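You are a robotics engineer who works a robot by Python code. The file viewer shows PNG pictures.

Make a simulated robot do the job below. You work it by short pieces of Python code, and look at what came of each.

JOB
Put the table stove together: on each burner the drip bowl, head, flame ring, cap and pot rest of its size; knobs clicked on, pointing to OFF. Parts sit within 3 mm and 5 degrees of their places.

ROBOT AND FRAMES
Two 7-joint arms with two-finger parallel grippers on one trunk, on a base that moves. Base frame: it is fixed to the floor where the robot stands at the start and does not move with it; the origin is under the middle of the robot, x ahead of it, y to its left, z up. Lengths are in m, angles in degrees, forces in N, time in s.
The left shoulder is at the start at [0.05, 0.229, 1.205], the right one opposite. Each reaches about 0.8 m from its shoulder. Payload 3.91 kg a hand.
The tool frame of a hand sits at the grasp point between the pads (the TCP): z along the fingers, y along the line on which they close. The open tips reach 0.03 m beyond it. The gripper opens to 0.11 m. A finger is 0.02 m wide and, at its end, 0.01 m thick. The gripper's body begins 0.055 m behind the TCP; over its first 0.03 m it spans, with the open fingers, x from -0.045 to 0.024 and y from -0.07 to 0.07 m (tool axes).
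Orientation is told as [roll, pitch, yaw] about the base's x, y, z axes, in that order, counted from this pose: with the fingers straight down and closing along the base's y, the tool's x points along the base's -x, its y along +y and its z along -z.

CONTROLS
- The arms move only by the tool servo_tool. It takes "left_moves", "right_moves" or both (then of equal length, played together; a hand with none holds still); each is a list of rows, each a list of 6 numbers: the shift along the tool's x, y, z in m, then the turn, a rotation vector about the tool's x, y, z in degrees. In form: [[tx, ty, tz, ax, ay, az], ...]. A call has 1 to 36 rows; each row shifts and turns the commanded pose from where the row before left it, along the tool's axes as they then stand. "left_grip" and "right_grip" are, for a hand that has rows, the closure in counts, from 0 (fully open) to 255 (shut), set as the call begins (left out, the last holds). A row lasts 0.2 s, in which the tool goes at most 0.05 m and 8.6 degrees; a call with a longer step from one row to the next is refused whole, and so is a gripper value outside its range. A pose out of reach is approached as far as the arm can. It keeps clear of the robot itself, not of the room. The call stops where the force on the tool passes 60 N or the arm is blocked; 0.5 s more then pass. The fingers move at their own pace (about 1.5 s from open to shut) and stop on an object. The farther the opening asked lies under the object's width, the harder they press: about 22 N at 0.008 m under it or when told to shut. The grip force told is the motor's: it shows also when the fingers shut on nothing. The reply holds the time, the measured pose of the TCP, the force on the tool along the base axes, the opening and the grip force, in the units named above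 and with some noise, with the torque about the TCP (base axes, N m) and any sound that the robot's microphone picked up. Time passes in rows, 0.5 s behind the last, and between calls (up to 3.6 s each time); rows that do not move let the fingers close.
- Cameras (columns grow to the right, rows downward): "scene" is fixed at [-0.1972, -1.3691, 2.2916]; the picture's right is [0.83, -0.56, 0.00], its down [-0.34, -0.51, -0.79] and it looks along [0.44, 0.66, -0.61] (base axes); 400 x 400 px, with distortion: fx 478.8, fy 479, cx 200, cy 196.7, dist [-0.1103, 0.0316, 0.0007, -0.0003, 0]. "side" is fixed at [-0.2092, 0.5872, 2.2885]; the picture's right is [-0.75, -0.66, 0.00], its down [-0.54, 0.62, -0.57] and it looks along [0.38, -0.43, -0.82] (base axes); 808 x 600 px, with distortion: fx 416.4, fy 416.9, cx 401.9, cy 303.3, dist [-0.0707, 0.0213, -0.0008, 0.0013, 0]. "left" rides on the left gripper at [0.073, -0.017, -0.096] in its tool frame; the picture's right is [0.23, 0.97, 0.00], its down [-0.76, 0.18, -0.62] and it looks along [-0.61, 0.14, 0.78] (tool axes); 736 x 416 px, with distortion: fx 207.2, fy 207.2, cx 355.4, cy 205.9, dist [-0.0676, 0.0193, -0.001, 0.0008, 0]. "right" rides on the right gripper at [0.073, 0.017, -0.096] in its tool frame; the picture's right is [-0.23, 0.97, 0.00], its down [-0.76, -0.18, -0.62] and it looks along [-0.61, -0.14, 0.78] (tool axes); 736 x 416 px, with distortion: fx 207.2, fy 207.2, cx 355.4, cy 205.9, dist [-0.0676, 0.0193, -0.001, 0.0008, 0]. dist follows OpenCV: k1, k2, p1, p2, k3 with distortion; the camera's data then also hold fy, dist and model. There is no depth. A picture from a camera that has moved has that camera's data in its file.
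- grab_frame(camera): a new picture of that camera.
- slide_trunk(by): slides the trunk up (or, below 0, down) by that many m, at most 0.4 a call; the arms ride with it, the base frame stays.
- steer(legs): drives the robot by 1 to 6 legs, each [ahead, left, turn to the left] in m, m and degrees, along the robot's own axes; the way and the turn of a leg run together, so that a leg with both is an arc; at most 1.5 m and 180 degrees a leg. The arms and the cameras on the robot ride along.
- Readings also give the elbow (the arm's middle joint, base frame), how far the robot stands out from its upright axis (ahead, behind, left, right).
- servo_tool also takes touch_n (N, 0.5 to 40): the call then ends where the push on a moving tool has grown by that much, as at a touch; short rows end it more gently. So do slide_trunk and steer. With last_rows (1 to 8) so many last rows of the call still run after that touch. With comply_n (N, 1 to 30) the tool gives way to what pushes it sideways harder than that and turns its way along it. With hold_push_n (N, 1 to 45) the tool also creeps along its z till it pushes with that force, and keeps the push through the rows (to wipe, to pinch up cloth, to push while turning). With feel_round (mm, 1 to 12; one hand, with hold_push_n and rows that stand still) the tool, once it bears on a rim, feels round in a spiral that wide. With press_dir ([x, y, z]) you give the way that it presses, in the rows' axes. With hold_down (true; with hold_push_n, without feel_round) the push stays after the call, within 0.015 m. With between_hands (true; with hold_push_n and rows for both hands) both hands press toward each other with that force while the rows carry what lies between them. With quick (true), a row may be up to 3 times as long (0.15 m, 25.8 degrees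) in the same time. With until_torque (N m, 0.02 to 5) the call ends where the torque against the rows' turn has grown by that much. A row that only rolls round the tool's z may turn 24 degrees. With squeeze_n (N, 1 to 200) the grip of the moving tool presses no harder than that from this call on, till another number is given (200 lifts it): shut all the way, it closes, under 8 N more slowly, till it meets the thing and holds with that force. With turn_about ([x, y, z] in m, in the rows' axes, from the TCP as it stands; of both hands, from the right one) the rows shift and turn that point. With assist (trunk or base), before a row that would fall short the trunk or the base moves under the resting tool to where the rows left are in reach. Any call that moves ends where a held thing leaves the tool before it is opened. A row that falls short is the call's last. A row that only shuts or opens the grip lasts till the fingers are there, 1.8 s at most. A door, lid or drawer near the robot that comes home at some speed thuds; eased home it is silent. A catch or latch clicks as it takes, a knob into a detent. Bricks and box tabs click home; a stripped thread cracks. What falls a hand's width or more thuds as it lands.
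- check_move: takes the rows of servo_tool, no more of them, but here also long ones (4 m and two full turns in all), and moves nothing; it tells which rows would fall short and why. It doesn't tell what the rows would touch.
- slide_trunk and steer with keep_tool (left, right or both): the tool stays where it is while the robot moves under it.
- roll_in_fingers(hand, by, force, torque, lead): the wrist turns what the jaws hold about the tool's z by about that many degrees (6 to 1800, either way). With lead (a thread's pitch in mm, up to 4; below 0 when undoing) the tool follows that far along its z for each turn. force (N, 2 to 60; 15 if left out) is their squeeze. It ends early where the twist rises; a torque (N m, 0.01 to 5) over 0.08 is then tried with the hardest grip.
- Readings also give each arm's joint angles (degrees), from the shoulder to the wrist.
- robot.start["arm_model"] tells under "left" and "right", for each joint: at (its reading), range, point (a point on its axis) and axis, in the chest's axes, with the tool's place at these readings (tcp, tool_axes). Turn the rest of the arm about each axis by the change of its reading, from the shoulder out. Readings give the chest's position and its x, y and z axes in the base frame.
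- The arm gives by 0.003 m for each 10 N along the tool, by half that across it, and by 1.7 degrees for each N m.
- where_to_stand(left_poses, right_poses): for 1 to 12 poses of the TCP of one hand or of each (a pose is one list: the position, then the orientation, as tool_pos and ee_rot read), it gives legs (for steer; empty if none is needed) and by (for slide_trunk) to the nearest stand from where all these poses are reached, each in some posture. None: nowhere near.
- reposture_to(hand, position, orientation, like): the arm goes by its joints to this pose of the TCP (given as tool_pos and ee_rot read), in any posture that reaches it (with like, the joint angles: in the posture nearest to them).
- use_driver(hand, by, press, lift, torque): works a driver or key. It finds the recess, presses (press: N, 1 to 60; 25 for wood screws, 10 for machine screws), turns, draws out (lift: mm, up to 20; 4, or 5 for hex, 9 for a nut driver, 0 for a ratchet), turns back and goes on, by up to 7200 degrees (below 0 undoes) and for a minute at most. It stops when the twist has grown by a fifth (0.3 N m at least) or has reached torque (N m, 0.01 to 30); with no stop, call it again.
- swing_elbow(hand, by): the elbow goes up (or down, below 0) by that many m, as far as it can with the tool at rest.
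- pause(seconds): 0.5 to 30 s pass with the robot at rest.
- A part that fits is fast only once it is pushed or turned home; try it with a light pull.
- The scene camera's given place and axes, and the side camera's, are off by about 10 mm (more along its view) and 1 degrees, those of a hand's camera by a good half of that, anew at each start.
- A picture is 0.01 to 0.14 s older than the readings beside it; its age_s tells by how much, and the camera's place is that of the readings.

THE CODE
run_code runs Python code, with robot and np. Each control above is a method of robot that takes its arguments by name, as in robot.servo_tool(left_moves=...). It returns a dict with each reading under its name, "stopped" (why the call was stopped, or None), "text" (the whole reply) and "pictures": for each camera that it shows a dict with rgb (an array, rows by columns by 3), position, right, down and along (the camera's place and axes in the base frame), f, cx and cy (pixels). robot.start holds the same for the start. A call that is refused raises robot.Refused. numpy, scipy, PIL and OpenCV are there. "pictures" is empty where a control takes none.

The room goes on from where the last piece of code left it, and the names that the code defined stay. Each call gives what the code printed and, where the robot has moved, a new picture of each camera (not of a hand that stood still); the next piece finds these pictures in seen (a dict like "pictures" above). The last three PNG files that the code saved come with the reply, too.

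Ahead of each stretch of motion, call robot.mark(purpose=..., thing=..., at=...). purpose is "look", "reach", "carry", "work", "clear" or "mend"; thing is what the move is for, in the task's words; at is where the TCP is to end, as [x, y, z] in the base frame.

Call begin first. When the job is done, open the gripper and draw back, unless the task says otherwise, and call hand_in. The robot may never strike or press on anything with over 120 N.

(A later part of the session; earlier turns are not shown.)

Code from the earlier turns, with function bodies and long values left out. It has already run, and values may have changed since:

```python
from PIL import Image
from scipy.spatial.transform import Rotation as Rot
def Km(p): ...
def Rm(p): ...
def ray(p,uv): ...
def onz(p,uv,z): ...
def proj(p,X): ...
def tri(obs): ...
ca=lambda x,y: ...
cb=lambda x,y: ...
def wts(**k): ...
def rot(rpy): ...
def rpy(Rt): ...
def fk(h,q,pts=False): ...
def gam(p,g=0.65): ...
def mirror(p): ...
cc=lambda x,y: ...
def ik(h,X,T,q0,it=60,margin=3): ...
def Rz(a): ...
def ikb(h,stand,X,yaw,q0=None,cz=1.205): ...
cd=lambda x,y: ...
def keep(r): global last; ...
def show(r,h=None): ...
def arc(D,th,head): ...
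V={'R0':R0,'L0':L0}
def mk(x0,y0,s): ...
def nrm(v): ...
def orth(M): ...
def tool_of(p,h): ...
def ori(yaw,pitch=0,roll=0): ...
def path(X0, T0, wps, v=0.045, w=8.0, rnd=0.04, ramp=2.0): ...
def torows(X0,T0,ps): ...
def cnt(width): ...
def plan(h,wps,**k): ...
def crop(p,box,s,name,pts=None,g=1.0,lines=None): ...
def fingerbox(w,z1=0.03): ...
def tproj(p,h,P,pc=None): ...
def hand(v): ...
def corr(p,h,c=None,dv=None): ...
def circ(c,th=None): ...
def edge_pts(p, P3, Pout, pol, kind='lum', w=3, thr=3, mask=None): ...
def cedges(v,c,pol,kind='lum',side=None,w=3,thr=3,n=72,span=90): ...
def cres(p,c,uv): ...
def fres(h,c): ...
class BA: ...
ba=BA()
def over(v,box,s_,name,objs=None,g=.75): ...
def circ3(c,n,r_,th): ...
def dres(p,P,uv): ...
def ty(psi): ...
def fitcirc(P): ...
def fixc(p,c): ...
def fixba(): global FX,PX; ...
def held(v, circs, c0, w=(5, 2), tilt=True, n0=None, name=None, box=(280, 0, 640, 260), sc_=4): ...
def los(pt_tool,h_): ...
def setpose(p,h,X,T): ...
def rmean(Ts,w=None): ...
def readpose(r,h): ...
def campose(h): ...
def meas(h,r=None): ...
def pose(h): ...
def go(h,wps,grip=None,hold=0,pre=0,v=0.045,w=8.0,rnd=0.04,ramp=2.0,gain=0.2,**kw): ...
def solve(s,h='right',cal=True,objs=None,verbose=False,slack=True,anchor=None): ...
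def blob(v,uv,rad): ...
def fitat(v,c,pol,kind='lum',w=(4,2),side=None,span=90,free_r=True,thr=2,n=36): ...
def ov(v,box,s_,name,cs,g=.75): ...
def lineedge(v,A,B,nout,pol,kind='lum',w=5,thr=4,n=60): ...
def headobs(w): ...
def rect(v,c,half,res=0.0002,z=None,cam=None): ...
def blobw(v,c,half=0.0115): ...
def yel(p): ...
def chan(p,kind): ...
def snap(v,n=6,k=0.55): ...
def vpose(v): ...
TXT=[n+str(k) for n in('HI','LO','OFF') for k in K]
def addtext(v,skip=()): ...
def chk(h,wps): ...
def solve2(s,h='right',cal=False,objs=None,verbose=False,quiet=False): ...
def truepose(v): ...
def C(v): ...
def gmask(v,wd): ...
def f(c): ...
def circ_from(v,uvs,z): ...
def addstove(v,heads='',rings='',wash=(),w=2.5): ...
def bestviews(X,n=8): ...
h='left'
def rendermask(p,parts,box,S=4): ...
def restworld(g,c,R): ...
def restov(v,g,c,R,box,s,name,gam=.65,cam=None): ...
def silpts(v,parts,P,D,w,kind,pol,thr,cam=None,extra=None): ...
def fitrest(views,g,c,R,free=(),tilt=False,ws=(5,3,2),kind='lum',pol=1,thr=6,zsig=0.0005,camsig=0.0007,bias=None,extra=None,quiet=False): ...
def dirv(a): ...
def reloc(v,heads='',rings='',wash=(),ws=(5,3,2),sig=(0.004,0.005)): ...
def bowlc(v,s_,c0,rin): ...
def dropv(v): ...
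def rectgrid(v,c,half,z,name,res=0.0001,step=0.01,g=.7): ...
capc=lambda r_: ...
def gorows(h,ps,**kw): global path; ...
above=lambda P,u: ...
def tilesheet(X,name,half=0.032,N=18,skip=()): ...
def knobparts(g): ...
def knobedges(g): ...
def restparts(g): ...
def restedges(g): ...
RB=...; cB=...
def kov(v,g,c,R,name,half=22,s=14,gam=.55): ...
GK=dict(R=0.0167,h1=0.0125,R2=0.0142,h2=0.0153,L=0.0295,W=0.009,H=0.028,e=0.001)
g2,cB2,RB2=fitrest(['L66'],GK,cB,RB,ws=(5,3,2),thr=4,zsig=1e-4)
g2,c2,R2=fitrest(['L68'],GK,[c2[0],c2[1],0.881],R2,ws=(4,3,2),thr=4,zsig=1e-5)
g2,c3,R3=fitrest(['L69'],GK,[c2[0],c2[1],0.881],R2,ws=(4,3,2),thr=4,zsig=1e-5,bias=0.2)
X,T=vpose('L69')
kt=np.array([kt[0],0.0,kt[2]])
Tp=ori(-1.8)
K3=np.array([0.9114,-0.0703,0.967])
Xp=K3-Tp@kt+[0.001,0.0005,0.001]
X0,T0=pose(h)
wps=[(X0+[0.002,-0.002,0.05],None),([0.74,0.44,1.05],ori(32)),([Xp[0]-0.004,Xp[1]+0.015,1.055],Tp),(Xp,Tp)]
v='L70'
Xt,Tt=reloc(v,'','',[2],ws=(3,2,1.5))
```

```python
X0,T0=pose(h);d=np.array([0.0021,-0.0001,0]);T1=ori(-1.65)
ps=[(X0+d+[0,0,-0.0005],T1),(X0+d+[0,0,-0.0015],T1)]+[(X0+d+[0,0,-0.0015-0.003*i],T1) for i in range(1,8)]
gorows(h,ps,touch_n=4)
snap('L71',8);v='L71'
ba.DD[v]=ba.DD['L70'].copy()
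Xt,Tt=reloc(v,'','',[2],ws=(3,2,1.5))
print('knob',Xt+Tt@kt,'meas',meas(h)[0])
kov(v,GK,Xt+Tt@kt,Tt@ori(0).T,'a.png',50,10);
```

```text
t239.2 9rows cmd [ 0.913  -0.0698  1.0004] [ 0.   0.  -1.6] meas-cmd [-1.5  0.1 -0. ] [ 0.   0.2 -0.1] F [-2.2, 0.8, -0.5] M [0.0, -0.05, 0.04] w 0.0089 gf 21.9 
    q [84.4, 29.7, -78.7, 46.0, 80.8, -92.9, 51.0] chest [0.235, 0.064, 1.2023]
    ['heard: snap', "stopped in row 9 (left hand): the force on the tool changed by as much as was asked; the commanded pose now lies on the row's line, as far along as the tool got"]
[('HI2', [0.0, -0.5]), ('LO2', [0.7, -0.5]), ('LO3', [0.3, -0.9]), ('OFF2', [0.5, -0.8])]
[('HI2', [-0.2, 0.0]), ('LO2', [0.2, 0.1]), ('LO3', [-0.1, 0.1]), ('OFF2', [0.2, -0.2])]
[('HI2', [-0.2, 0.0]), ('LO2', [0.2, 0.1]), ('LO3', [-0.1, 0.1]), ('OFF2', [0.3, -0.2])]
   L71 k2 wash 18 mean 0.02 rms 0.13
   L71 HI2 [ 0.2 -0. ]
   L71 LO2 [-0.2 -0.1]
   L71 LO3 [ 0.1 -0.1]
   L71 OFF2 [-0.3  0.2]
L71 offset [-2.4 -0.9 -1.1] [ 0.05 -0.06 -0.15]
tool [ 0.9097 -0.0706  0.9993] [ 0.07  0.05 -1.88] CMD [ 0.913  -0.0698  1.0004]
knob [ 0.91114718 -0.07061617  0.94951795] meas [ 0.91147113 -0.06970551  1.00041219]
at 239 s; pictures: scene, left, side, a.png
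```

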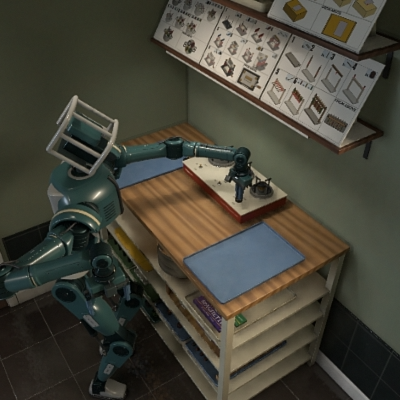

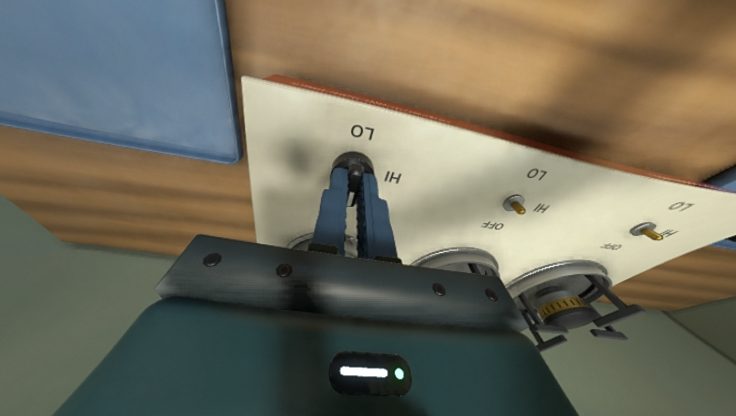

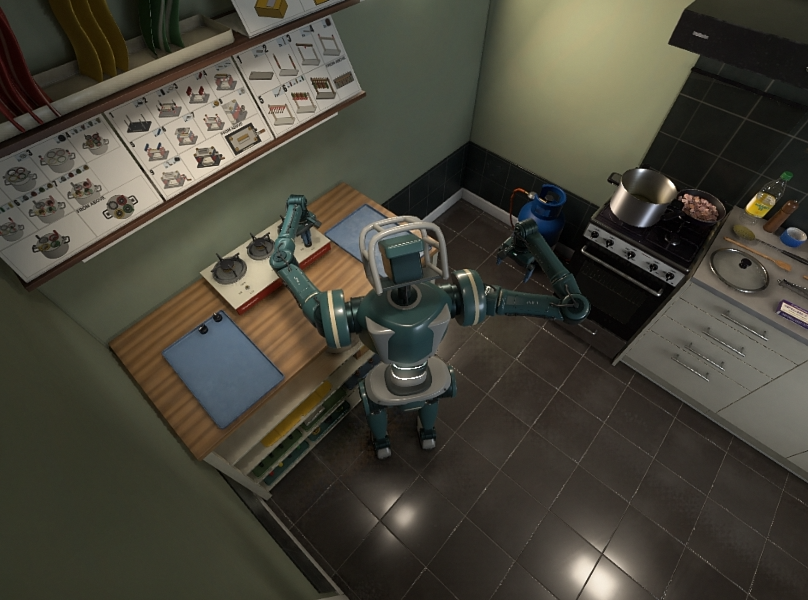

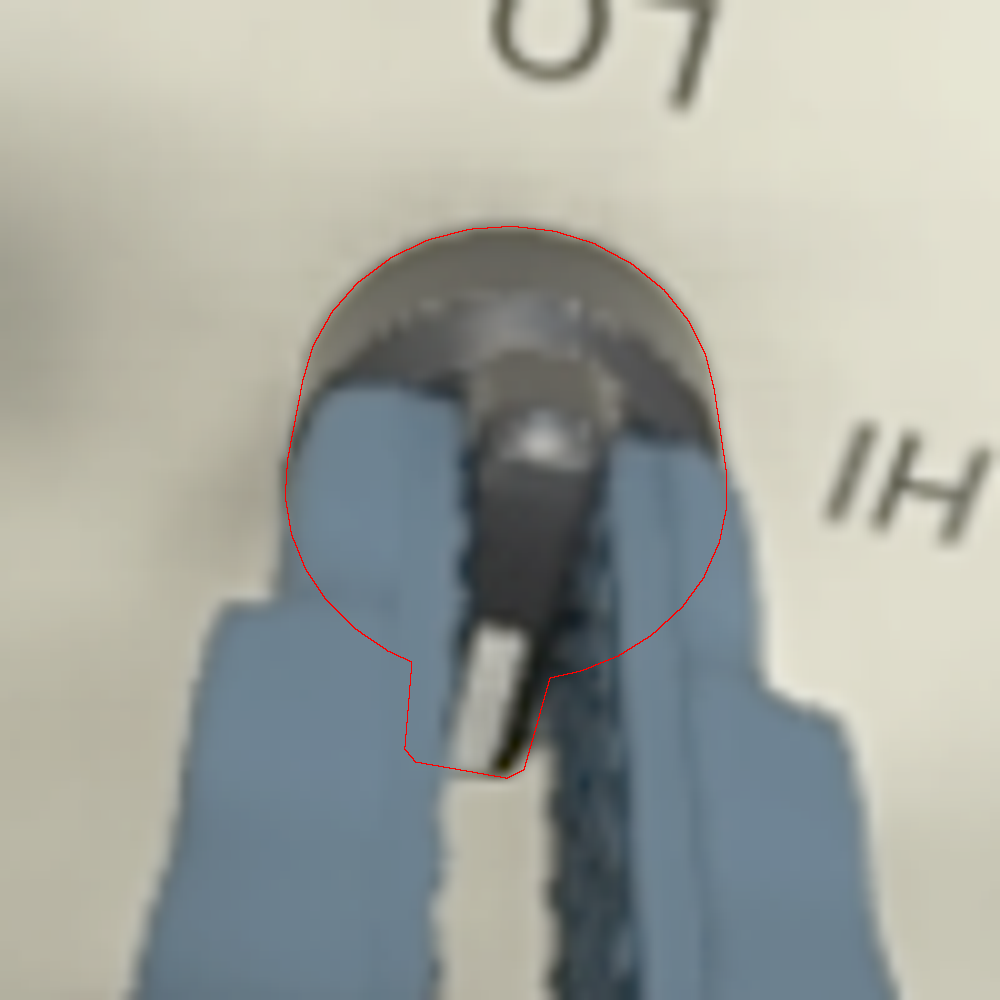

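```python
X0,T0=pose(h);X0=X0+[-0.0007,0.0002,0]
robot.mark(purpose='work',thing='knob',at=X0.tolist())
def presspull(X0,T0):
    r1=gorows(h,[(X0+[0,0,-0.002],T0),(X0+[0,0,-0.004],T0)],hold=2,gain=0)
    r2=gorows(h,[(X0+[0,0,-0.001],T0),(X0+[0,0,0.0016],T0)],hold=3,gain=0)
    return r1,r2
r1,r2=presspull(X0,T0)
print(r2['text'][-600:])
snap('L72',8);v='L72'
ba.DD[v]=ba.DD['L71'].copy()
Xt,Tt=reloc(v,'','',[2],ws=(3,2,1.5))
print('knob',Xt+Tt@kt,'meas',meas(h)[0])
kov(v,GK,Xt+Tt@kt,Tt@ori(0).T,'a.png',50,10);
```

```text
t240.0 4rows cmd [ 0.9123 -0.0696  0.9964] [ 0.   0.  -1.6] meas-cmd [-0.8 -0.1  4. ] [ 0.   0.2 -0.1] F [-2.5, 2.2, 4.3] M [0.06, 0.08, 0.01] w 0.0089 gf 21.5 
    q [84.4, 29.5, -78.7, 45.6, 80.7, -92.9, 50.8] chest [0.2328, 0.0629, 1.2029]
t241.1 5rows cmd [ 0.9123 -0.0696  1.002 ] [ 0.   0.  -1.6] meas-cmd [-0.8 -0.  -1.6] [-0.   0.2 -0.1] F [-2.3, -1.9, -4.5] M [-0.07, -0.03, 0.02] w 0.0089 gf 22.5 
    q [84.4, 29.9, -78.5, 46.3, 80.7, -93.0, 51.1] chest [0.234, 0.0631, 1.2045]
]
right_force: [0.0, -0.4, 0.4]
right_mean force: [-0.17, 0.26, 0.03]
right_wrist_torque: [0.01, -0.01, 0.01]
right_width: 0.11
right_gripper_force: 0.0
right_joint angles: [74.8, 121.0, -53.9, 132.1, -68.7, 101.5, -108.3]
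right_elbow: [-0.1387, -0.2853, 1.2529]
left joints allow a turn about the tool's z of: [220.0, -120.0]
trunk travel left (down, up): [-0.423, 0.08]
robot x, y, heading: [0.2337, 0.0646, -37.0]
stands out: [0.674, 0.295, 0.428, 0.568]
chest position: [0.234, 0.0631, 1.2045]
chest axes: [[0.797, -0.604, -0.0003], [0.604, 0.797, 0.0001], [0.0002, -0.0003, 1.0]]
stops so far: 1
[('HI2', [0.7, 0.1]), ('LO2', [1.2, 0.1]), ('LO3', [0.1, 0.0]), ('OFF2', [0.8, 0.1])]
[('HI2', [-0.1, -0.0]), ('LO2', [0.2, 0.0]), ('LO3', [-0.1, 0.1]), ('OFF2', [0.2, -0.1])]
[('HI2', [-0.2, -0.0]), ('LO2', [0.2, 0.0]), ('LO3', [-0.1, 0.1]), ('OFF2', [0.2, -0.1])]
   L72 k2 wash 18 mean 0.02 rms 0.11
   L72 HI2 [0.2 0. ]
   L72 LO2 [-0.2 -0. ]
   L72 LO3 [ 0.1 -0.1]
   L72 OFF2 [-0.2  0.1]
L72 offset [-2.  -1.  -1.8] [ 0.05 -0.04 -0.16]
tool [ 0.9098 -0.0706  0.9993] [ 0.03  0.07 -1.87] CMD [ 0.9123 -0.0696  1.002 ]
knob [ 0.91120558 -0.07059533  0.94951663] meas [ 0.91147131 -0.06961661  1.00045295]
at 241 s; pictures: scene, side, a.png
```

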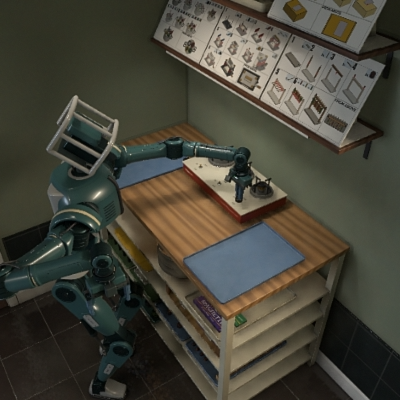

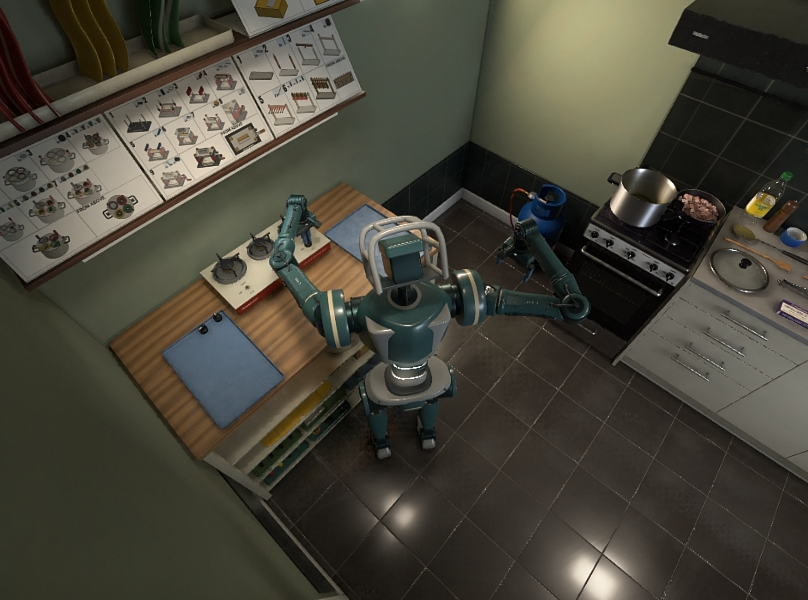

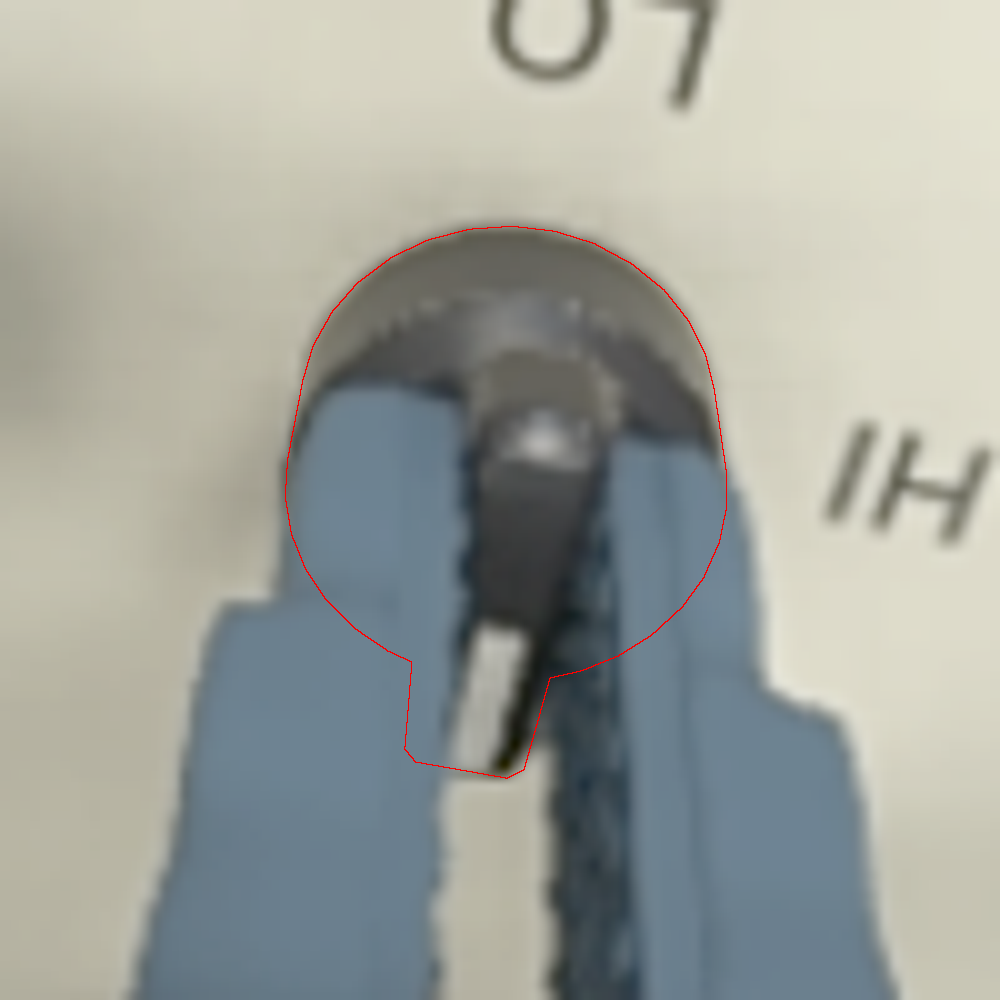

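```python
X0,T0=pose(h)
robot.mark(purpose='clear',thing='knob',at=(X0+[0,0,.04]).tolist())
go(h,[(X0+[0,0,.04],None)],grip=cnt(0.034),pre=2,ramp=1.5)
snap('L73',8);v='L73'
ba.DD[v]=ba.DD['L71'].copy()
Xt,Tt=reloc(v,'','',[2],ws=(3,2,1.5))
g2,c4,R4=fitrest([v],GK,[0.9113,-0.0704,0.9495],Rz(-1.8),ws=(3,2),thr=4,zsig=1e-5)
kov(v,GK,c4,R4,'b.png',45,10)
Tg=ori(108.7);Xg=np.array([0.9362,0.4803,0.929])
wps=[(Xg+[-0.002,-0.03,0.115],Tg),(Xg+[0,0,0.031],Tg)]
s=chk(h,wps+[(Xg,Tg)]);print(s);assert s=='every row is in reach'
robot.mark(purpose='reach',thing='knob',at=Xg.tolist())
go(h,wps,rnd=0.03,hold=1)
snap('L74',8);v='L74'
g2,c2,R2=fitrest([v],GK,[Xg[0],Xg[1],0.881],Rz(108.7),ws=(5,3,2),thr=4,zsig=1e-5)
X,T=vpose(v);print('knob in tool',T.T@(c2-X),rpy(T))
kov(v,GK,c2,R2,'a.png',45,11);
```

```text
t243.3 5rows cmd [ 0.9125 -0.0694  1.0421] [ 0.   0.  -1.6] meas-cmd [1.2 0.9 0.6] [0.  0.2 0. ] F [-0.9, 0.4, 0.1] M [0.05, -0.01, -0.01] w 0.0339 gf 0.0 
    q [88.2, 29.4, -77.1, 45.3, 80.6, -97.4, 50.6] chest [0.2339, 0.0633, 1.2045]
[('HI2', [1.5, -0.1]), ('HI3', [0.1, -0.2]), ('LO2', [0.9, -0.4]), ('LO3', [0.1, -0.3]), ('OFF2', [0.4, -0.2])]
[('HI2', [0.6, 0.1]), ('HI3', [-0.1, 0.1]), ('LO2', [0.1, 0.1]), ('LO3', [0.1, 0.1]), ('OFF2', [-0.3, -0.1])]
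[('HI2', [0.6, 0.2]), ('HI3', [-0.1, 0.1]), ('LO2', [0.1, 0.1]), ('LO3', [0.1, 0.1]), ('OFF2', [-0.3, -0.1])]
   L73 k2 wash 18 mean -0.06 rms 0.10
   L73 HI2 [-0.6 -0.2]
   L73 HI3 [ 0.1 -0.1]
   L73 LO2 [-0.1 -0.1]
   L73 LO3 [-0.1 -0.1]
   L73 OFF2 [0.3 0.1]
L73 offset [-1.7 -0.7 -1.7] [-0.01 -0.04 -0.23]
tool [ 0.9113 -0.0697  1.0407] [-0.01  0.07 -1.88] CMD [ 0.9125 -0.0694  1.0421]
c [ 0.9115 -0.0705  0.9495] rpy [ 0.    0.   -2.48] {} n [101] med 0.11 bias 0.25 dv [[-0.0, -0.0, 0.0]]
every row is in reach
t247.3 19rows cmd [0.9361 0.4799 0.9599] [ -0.    0.  108.7] meas-cmd [-0.4 -1.8 -0.5] [-0.1 -0.1  0.1] F [0.5, 0.7, -0.3] M [-0.03, -0.03, 0.01] w 0.0339 gf 0.0 
    q [63.4, 82.1, -70.1, 39.0, 92.9, -83.2, 102.0] chest [0.2346, 0.0633, 1.2062]
c [0.9346 0.4831 0.881 ] rpy [  0.    -0.   109.84] {} n [83] med 0.1 bias 0.28 dv [[-0.0, -0.0, 0.0]]
knob in tool [-4.28370248e-03  5.55613492e-05  7.86815545e-02] [-9.72355877e-03  7.44081130e-02  1.08738079e+02]
at 247 s; pictures: scene, left, side, b.png, a.png
```

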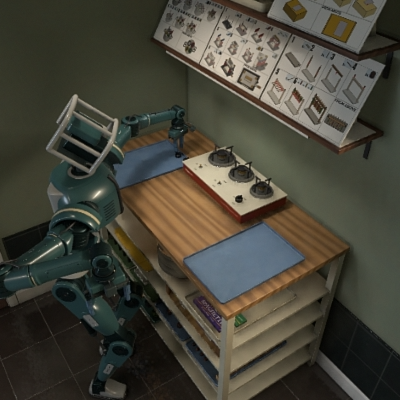

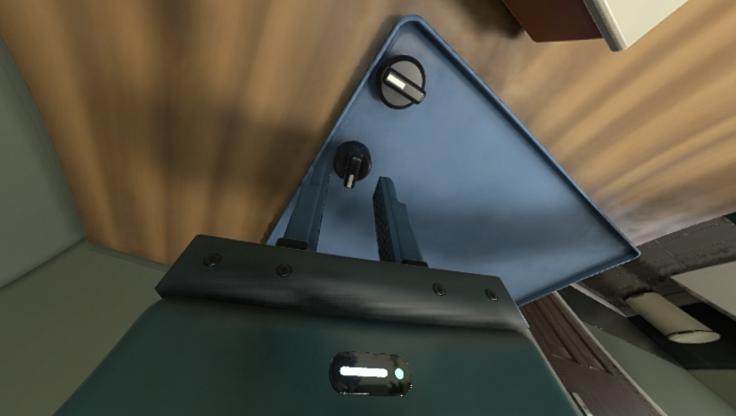

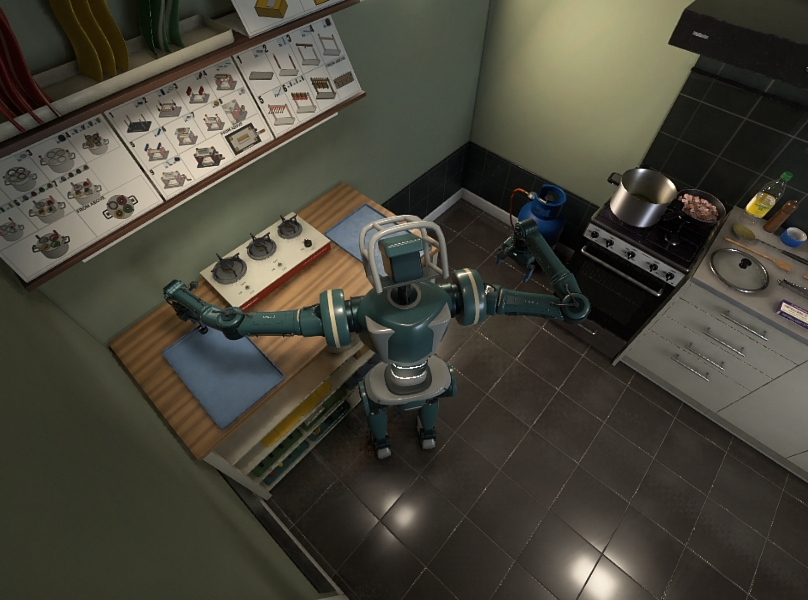

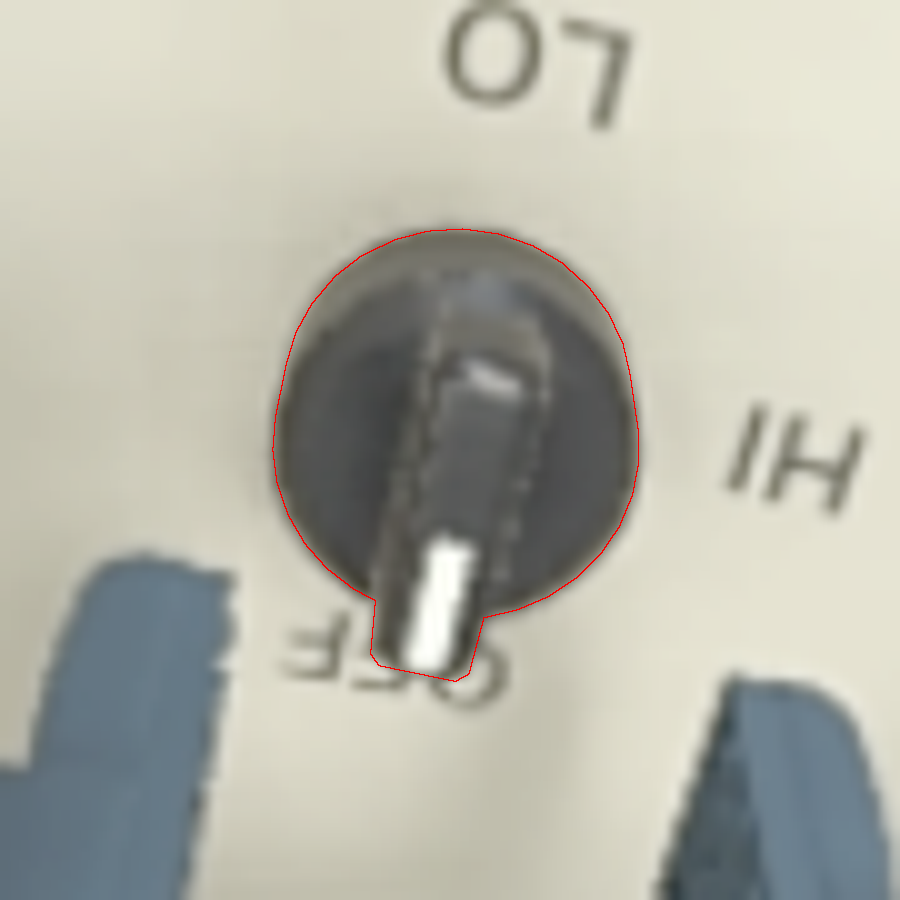

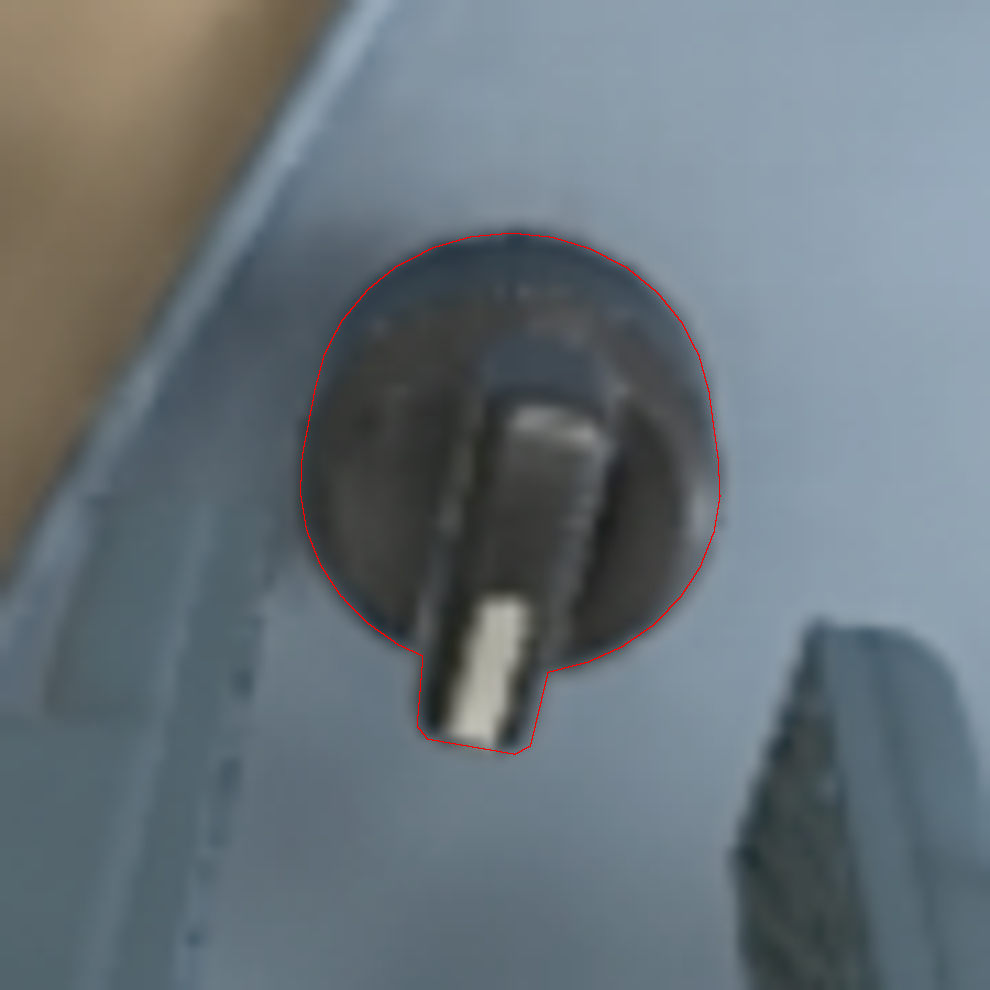

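```python
print(GK)
X,T=vpose('L74');print(X,rpy(T))
gB,cB,RB=fitrest(['L74'],GK,c2,R2,ws=(4,3,2),thr=4,zsig=1e-5)
print('B in tool',T.T@(cB-X))
gA,cA,RA=fitrest(['L74'],GK,[0.940,0.4065,0.881],Rot.from_euler('z',5,degrees=True).as_matrix(),ws=(6,4,2),thr=4,zsig=1e-5)
a=kov('L74',GK,cB,RB,'a.png',40,10);b=kov('L74',GK,cA,RA,'b.png',40,10)
Image.fromarray(np.hstack([a,b])).save('c.png')
Image.fromarray(np.clip(V['L74']['rgb'],0,255).astype(np.uint8)).resize((1472,832)).save('d.png')
```

```text
{'R': 0.0167, 'h1': 0.0125, 'R2': 0.0142, 'h2': 0.0153, 'L': 0.0295, 'W': 0.009, 'H': 0.028, 'e': 0.001}
[0.93594075 0.47914502 0.95968717] [-9.72355877e-03  7.44081130e-02  1.08738079e+02]
c [0.9345 0.4831 0.881 ] rpy [  0.    -0.   109.71] {} n [82] med 0.11 bias 0.27 dv [[0.0, 0.0, 0.0]]
B in tool [-4.27975297e-03  6.61571992e-05  7.86814385e-02]
c [0.9429 0.4044 0.881 ] rpy [0.   0.   2.96] {} n [24] med 0.21 bias -0.2 dv [[-0.0, -0.0, -0.0]]
at 247 s; pictures: b.png, c.png, d.png
```

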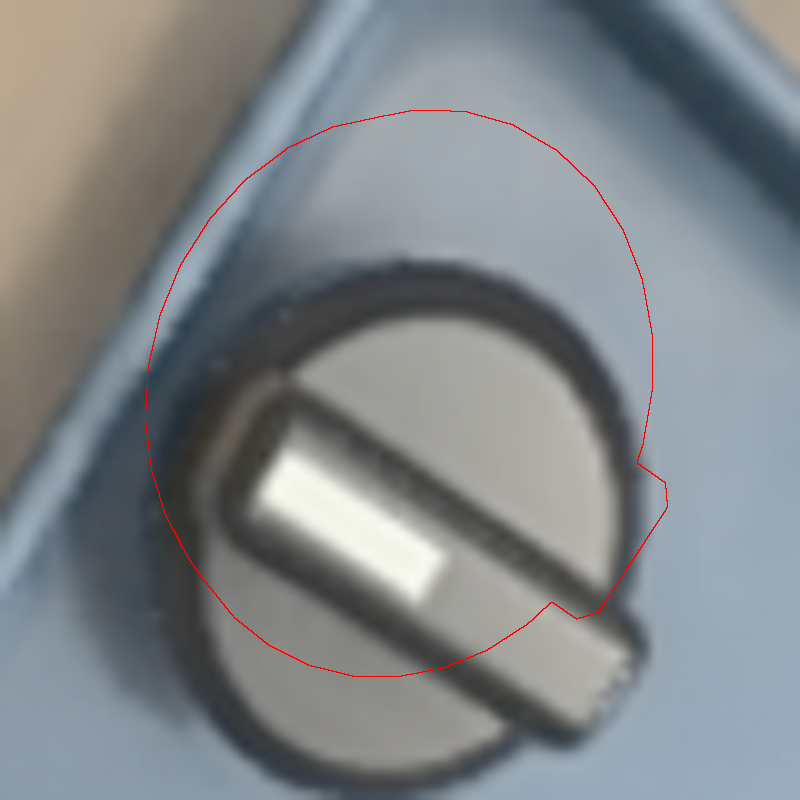

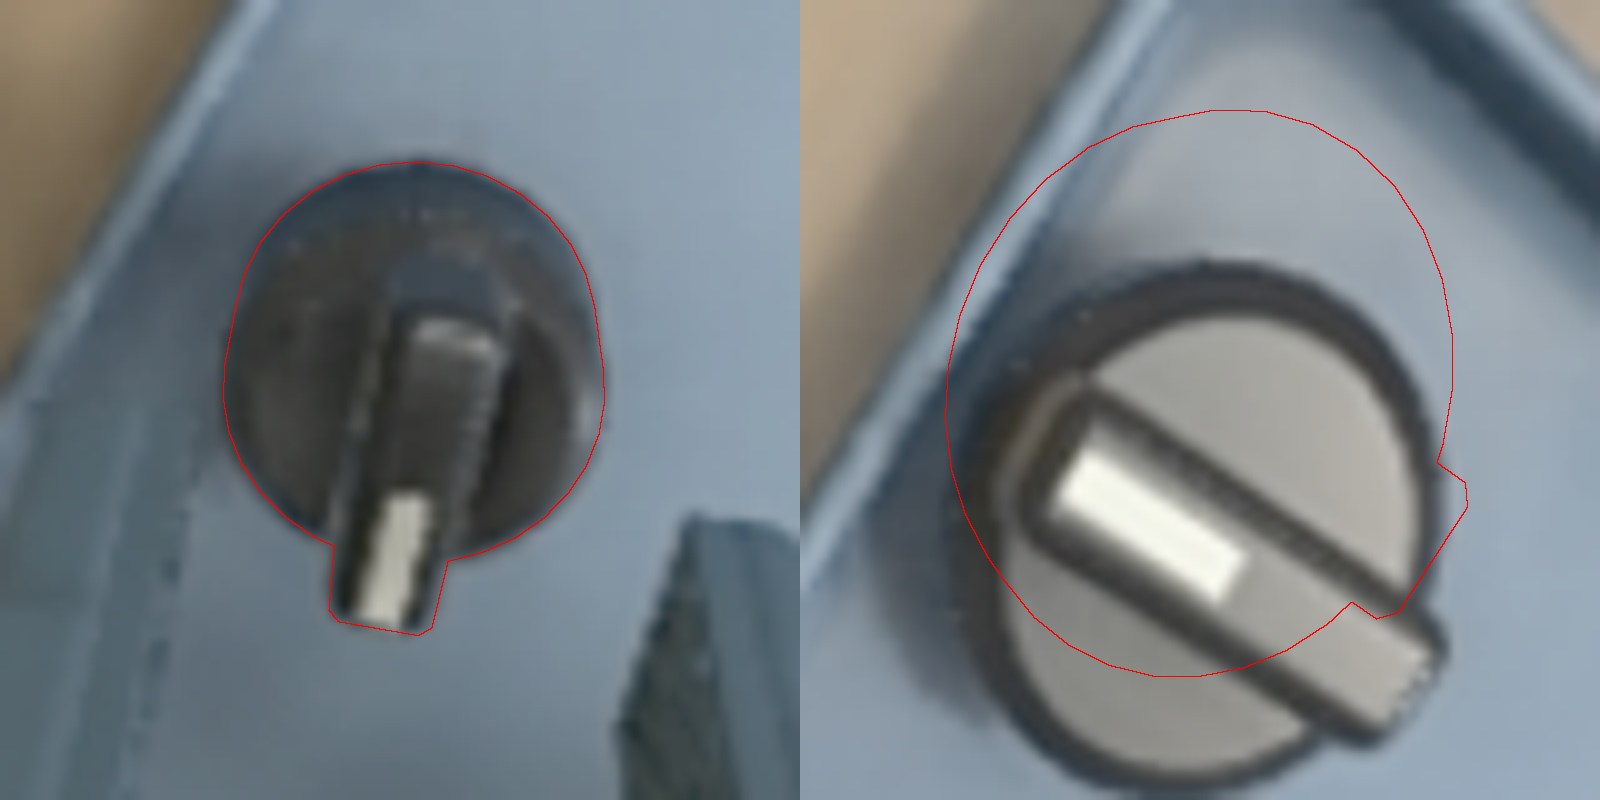

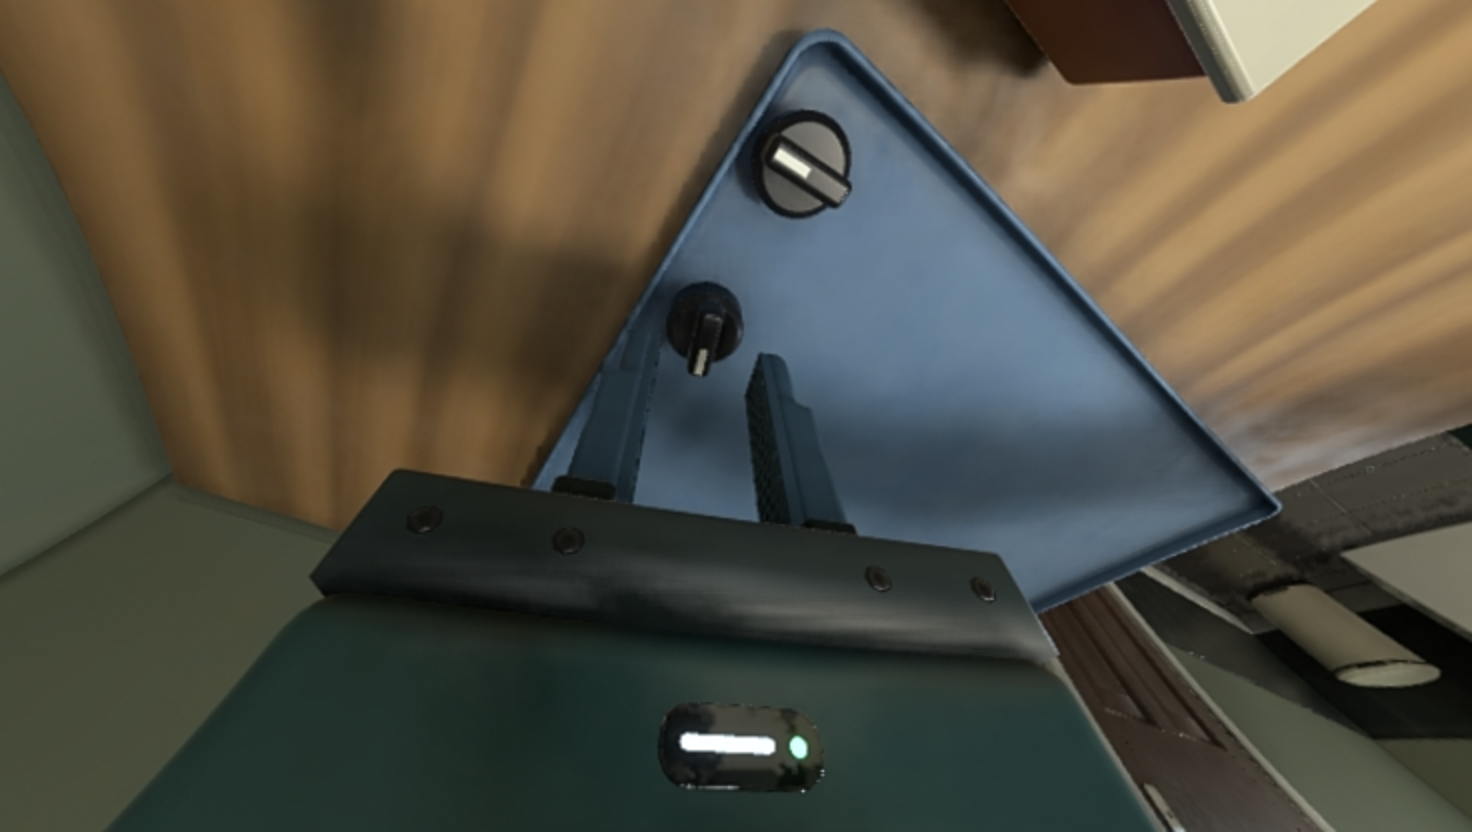

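```python
best=None
p=C('L74')
u0=proj(p,np.array(cA)+[0,0,0.014]);print(u0)
tgt=u0+np.array([-0.5,12.5])
from scipy.optimize import fsolve
xy=fsolve(lambda q:proj(p,np.r_[q,0.895])-tgt,cA[:2]);print(xy)
gA,cA,RA=fitrest(['L74'],GK,[xy[0],xy[1],0.881],Rot.from_euler('z',3,degrees=True).as_matrix(),ws=(6,4,3,2),thr=4,zsig=1e-5)
kov('L74',GK,cA,RA,'a.png',40,10);
```

```text
[401.45206027  69.85084496]
[0.93847635 0.4105465 ]
c [0.938  0.4113 0.881 ] rpy [0.   0.   2.67] {} n [101] med 0.13 bias 0.53 dv [[0.0, -0.0, 0.0]]
at 247 s; pictures: a.png
```

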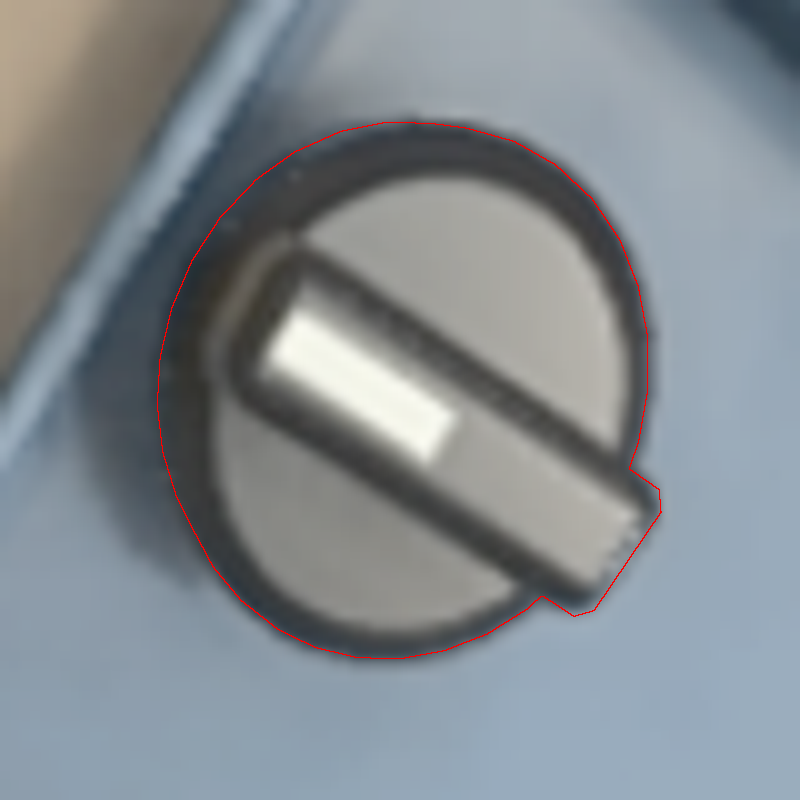

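```python
X0,T0=pose(h)
Xg=X0+T0@np.array([-0.0032,0,0.0297])
robot.mark(purpose='reach',thing='knob',at=Xg.round(4).tolist())
go(h,[(Xg,ori(109.4))],v=0.02,ramp=1.5,hold=2)
snap('L75',8)
X,T=vpose('L75')
g3,c3,R3=fitrest(['L75'],GK,cB,RB,ws=(6,4,3,2),thr=4,zsig=1e-5)
print('in tool',T.T@(c3-X),rpy(T))
kov('L75',GK,c3,R3,'a.png',50,10);
```

```text
t248.4 5rows cmd [0.9351 0.4827 0.9301] [  0.   -0.  109.4] meas-cmd [ 0.2 -1.5 -0.7] [ 0.1  0.1 -0. ] F [0.3, 0.2, 0.0] M [0.01, 0.01, -0.05] w 0.0339 gf 0.1 
    q [58.8, 80.2, -70.7, 36.0, 96.4, -79.1, 100.7] chest [0.2347, 0.0633, 1.2062]
c [0.9345 0.4826 0.881 ] rpy [  0.    -0.   109.58] {} n [57] med 0.12 bias 0.19 dv [[0.0, -0.0, 0.0]]
in tool [-0.00081259  0.00036022  0.04878192] [ 4.33135036e-02 -5.20661066e-02  1.09378428e+02]
at 248 s; pictures: scene, left, side, a.png
```

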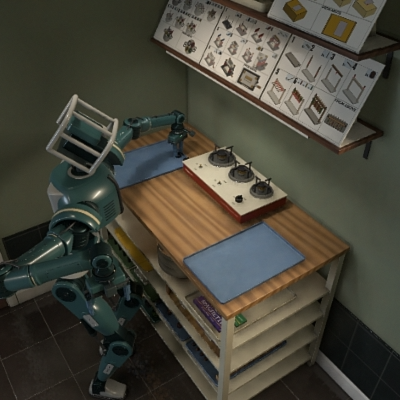

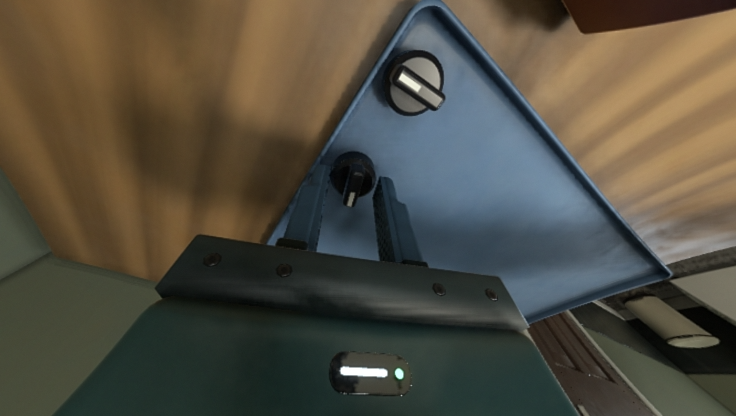

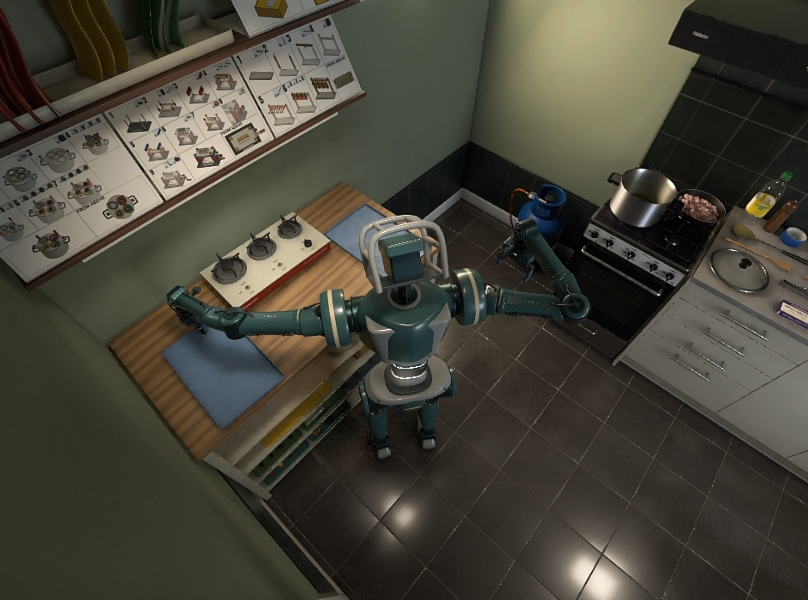

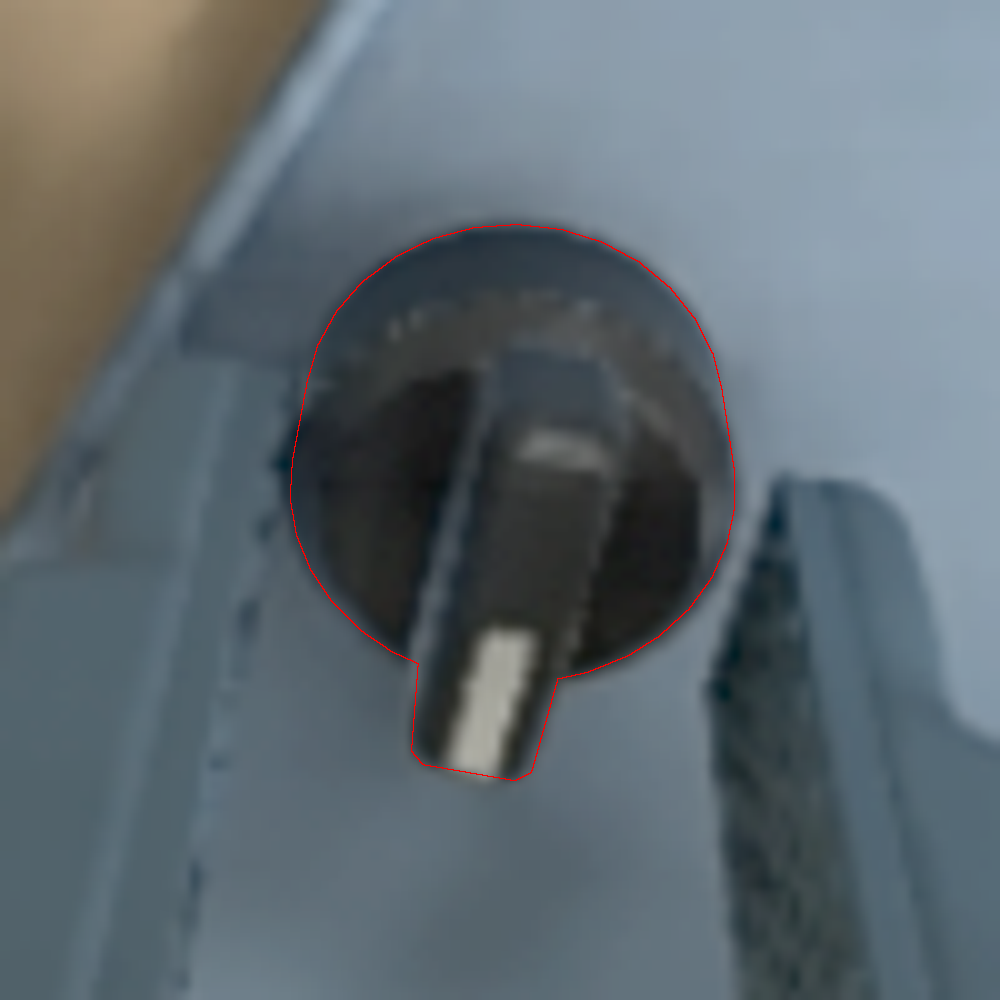

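```python
go(h,[],grip=255,hold=2)
snap('L76',8)
X,T=vpose('L76')
g3,c3,R3=fitrest(['L76'],GK,c3,R3,ws=(4,3,2),thr=4,zsig=1e-5,bias=0.2)
ktold=kt.copy();kt=T.T@(c3-X);print('kt',kt,'old',ktold,rpy(T))
kov('L76',GK,c3,R3,'a.png',50,10);
```

```text
t249.4 2rows cmd [0.9351 0.4827 0.9301] [  0.   -0.  109.4] meas-cmd [-0.5 -0.3  0.9] [ 0.1  0.1 -0. ] F [-0.4, 0.2, 2.2] M [0.01, 0.02, -0.01] w 0.009 gf 21.6 
    q [58.9, 80.2, -70.7, 36.0, 96.3, -79.2, 100.8] chest [0.2344, 0.0631, 1.2062]
c [0.9347 0.4829 0.881 ] rpy [ 0.   -0.   97.68] {} n [26] med 0.04 bias 0.2 dv [[0.0, 0.0, 0.0]]
kt [-3.72293360e-04 -1.95412653e-05  4.95439577e-02] old [-0.00148975  0.          0.04979224] [ 4.56531252e-02 -6.72919121e-02  1.09385832e+02]
at 249 s; pictures: scene, left, side, a.png
```

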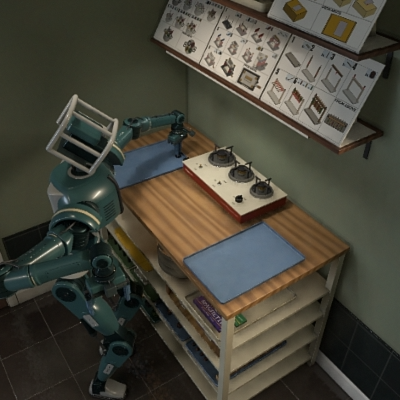

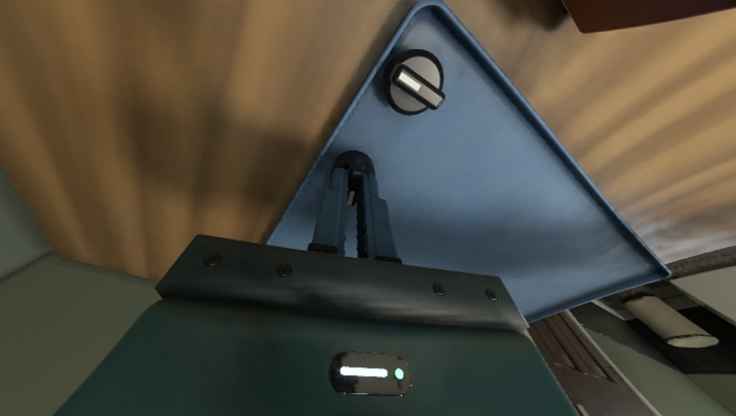

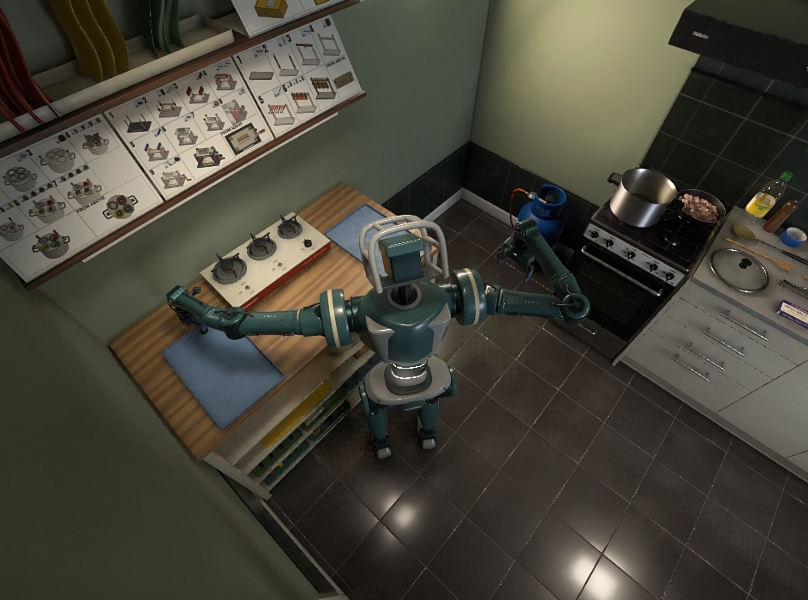

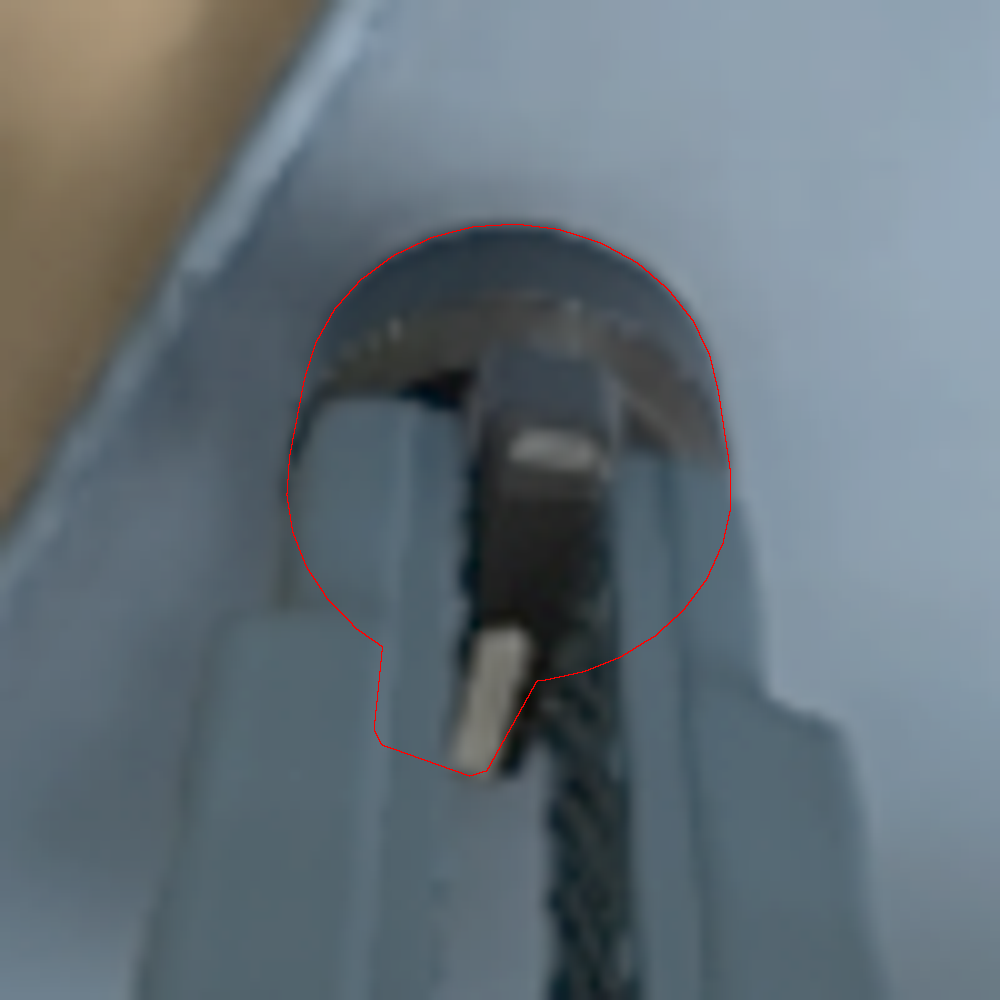

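```python
kt=np.array([-0.0005,0,0.0493])
X0,T0=pose(h)
k2=np.array([0.9159,0.0845]);k1=np.array([0.9208,0.2498])
Tp=ori(-1.8)
Xp=np.r_[k2,0.967]-Tp@kt+[0.003,0.0005,0.001]
wps=[(X0+[0,0,0.05],ori(105)),(np.array([0.925,0.40,1.05]),ori(75)),(np.array([Xp[0],Xp[1]+0.015,1.05]),Tp),(Xp,Tp)]
print(Xp)
print(chk(h,wps))
```

```text
[0.91840025 0.08501571 1.0173    ]
every row is in reach
at 249 s; pictures: scene, side
```

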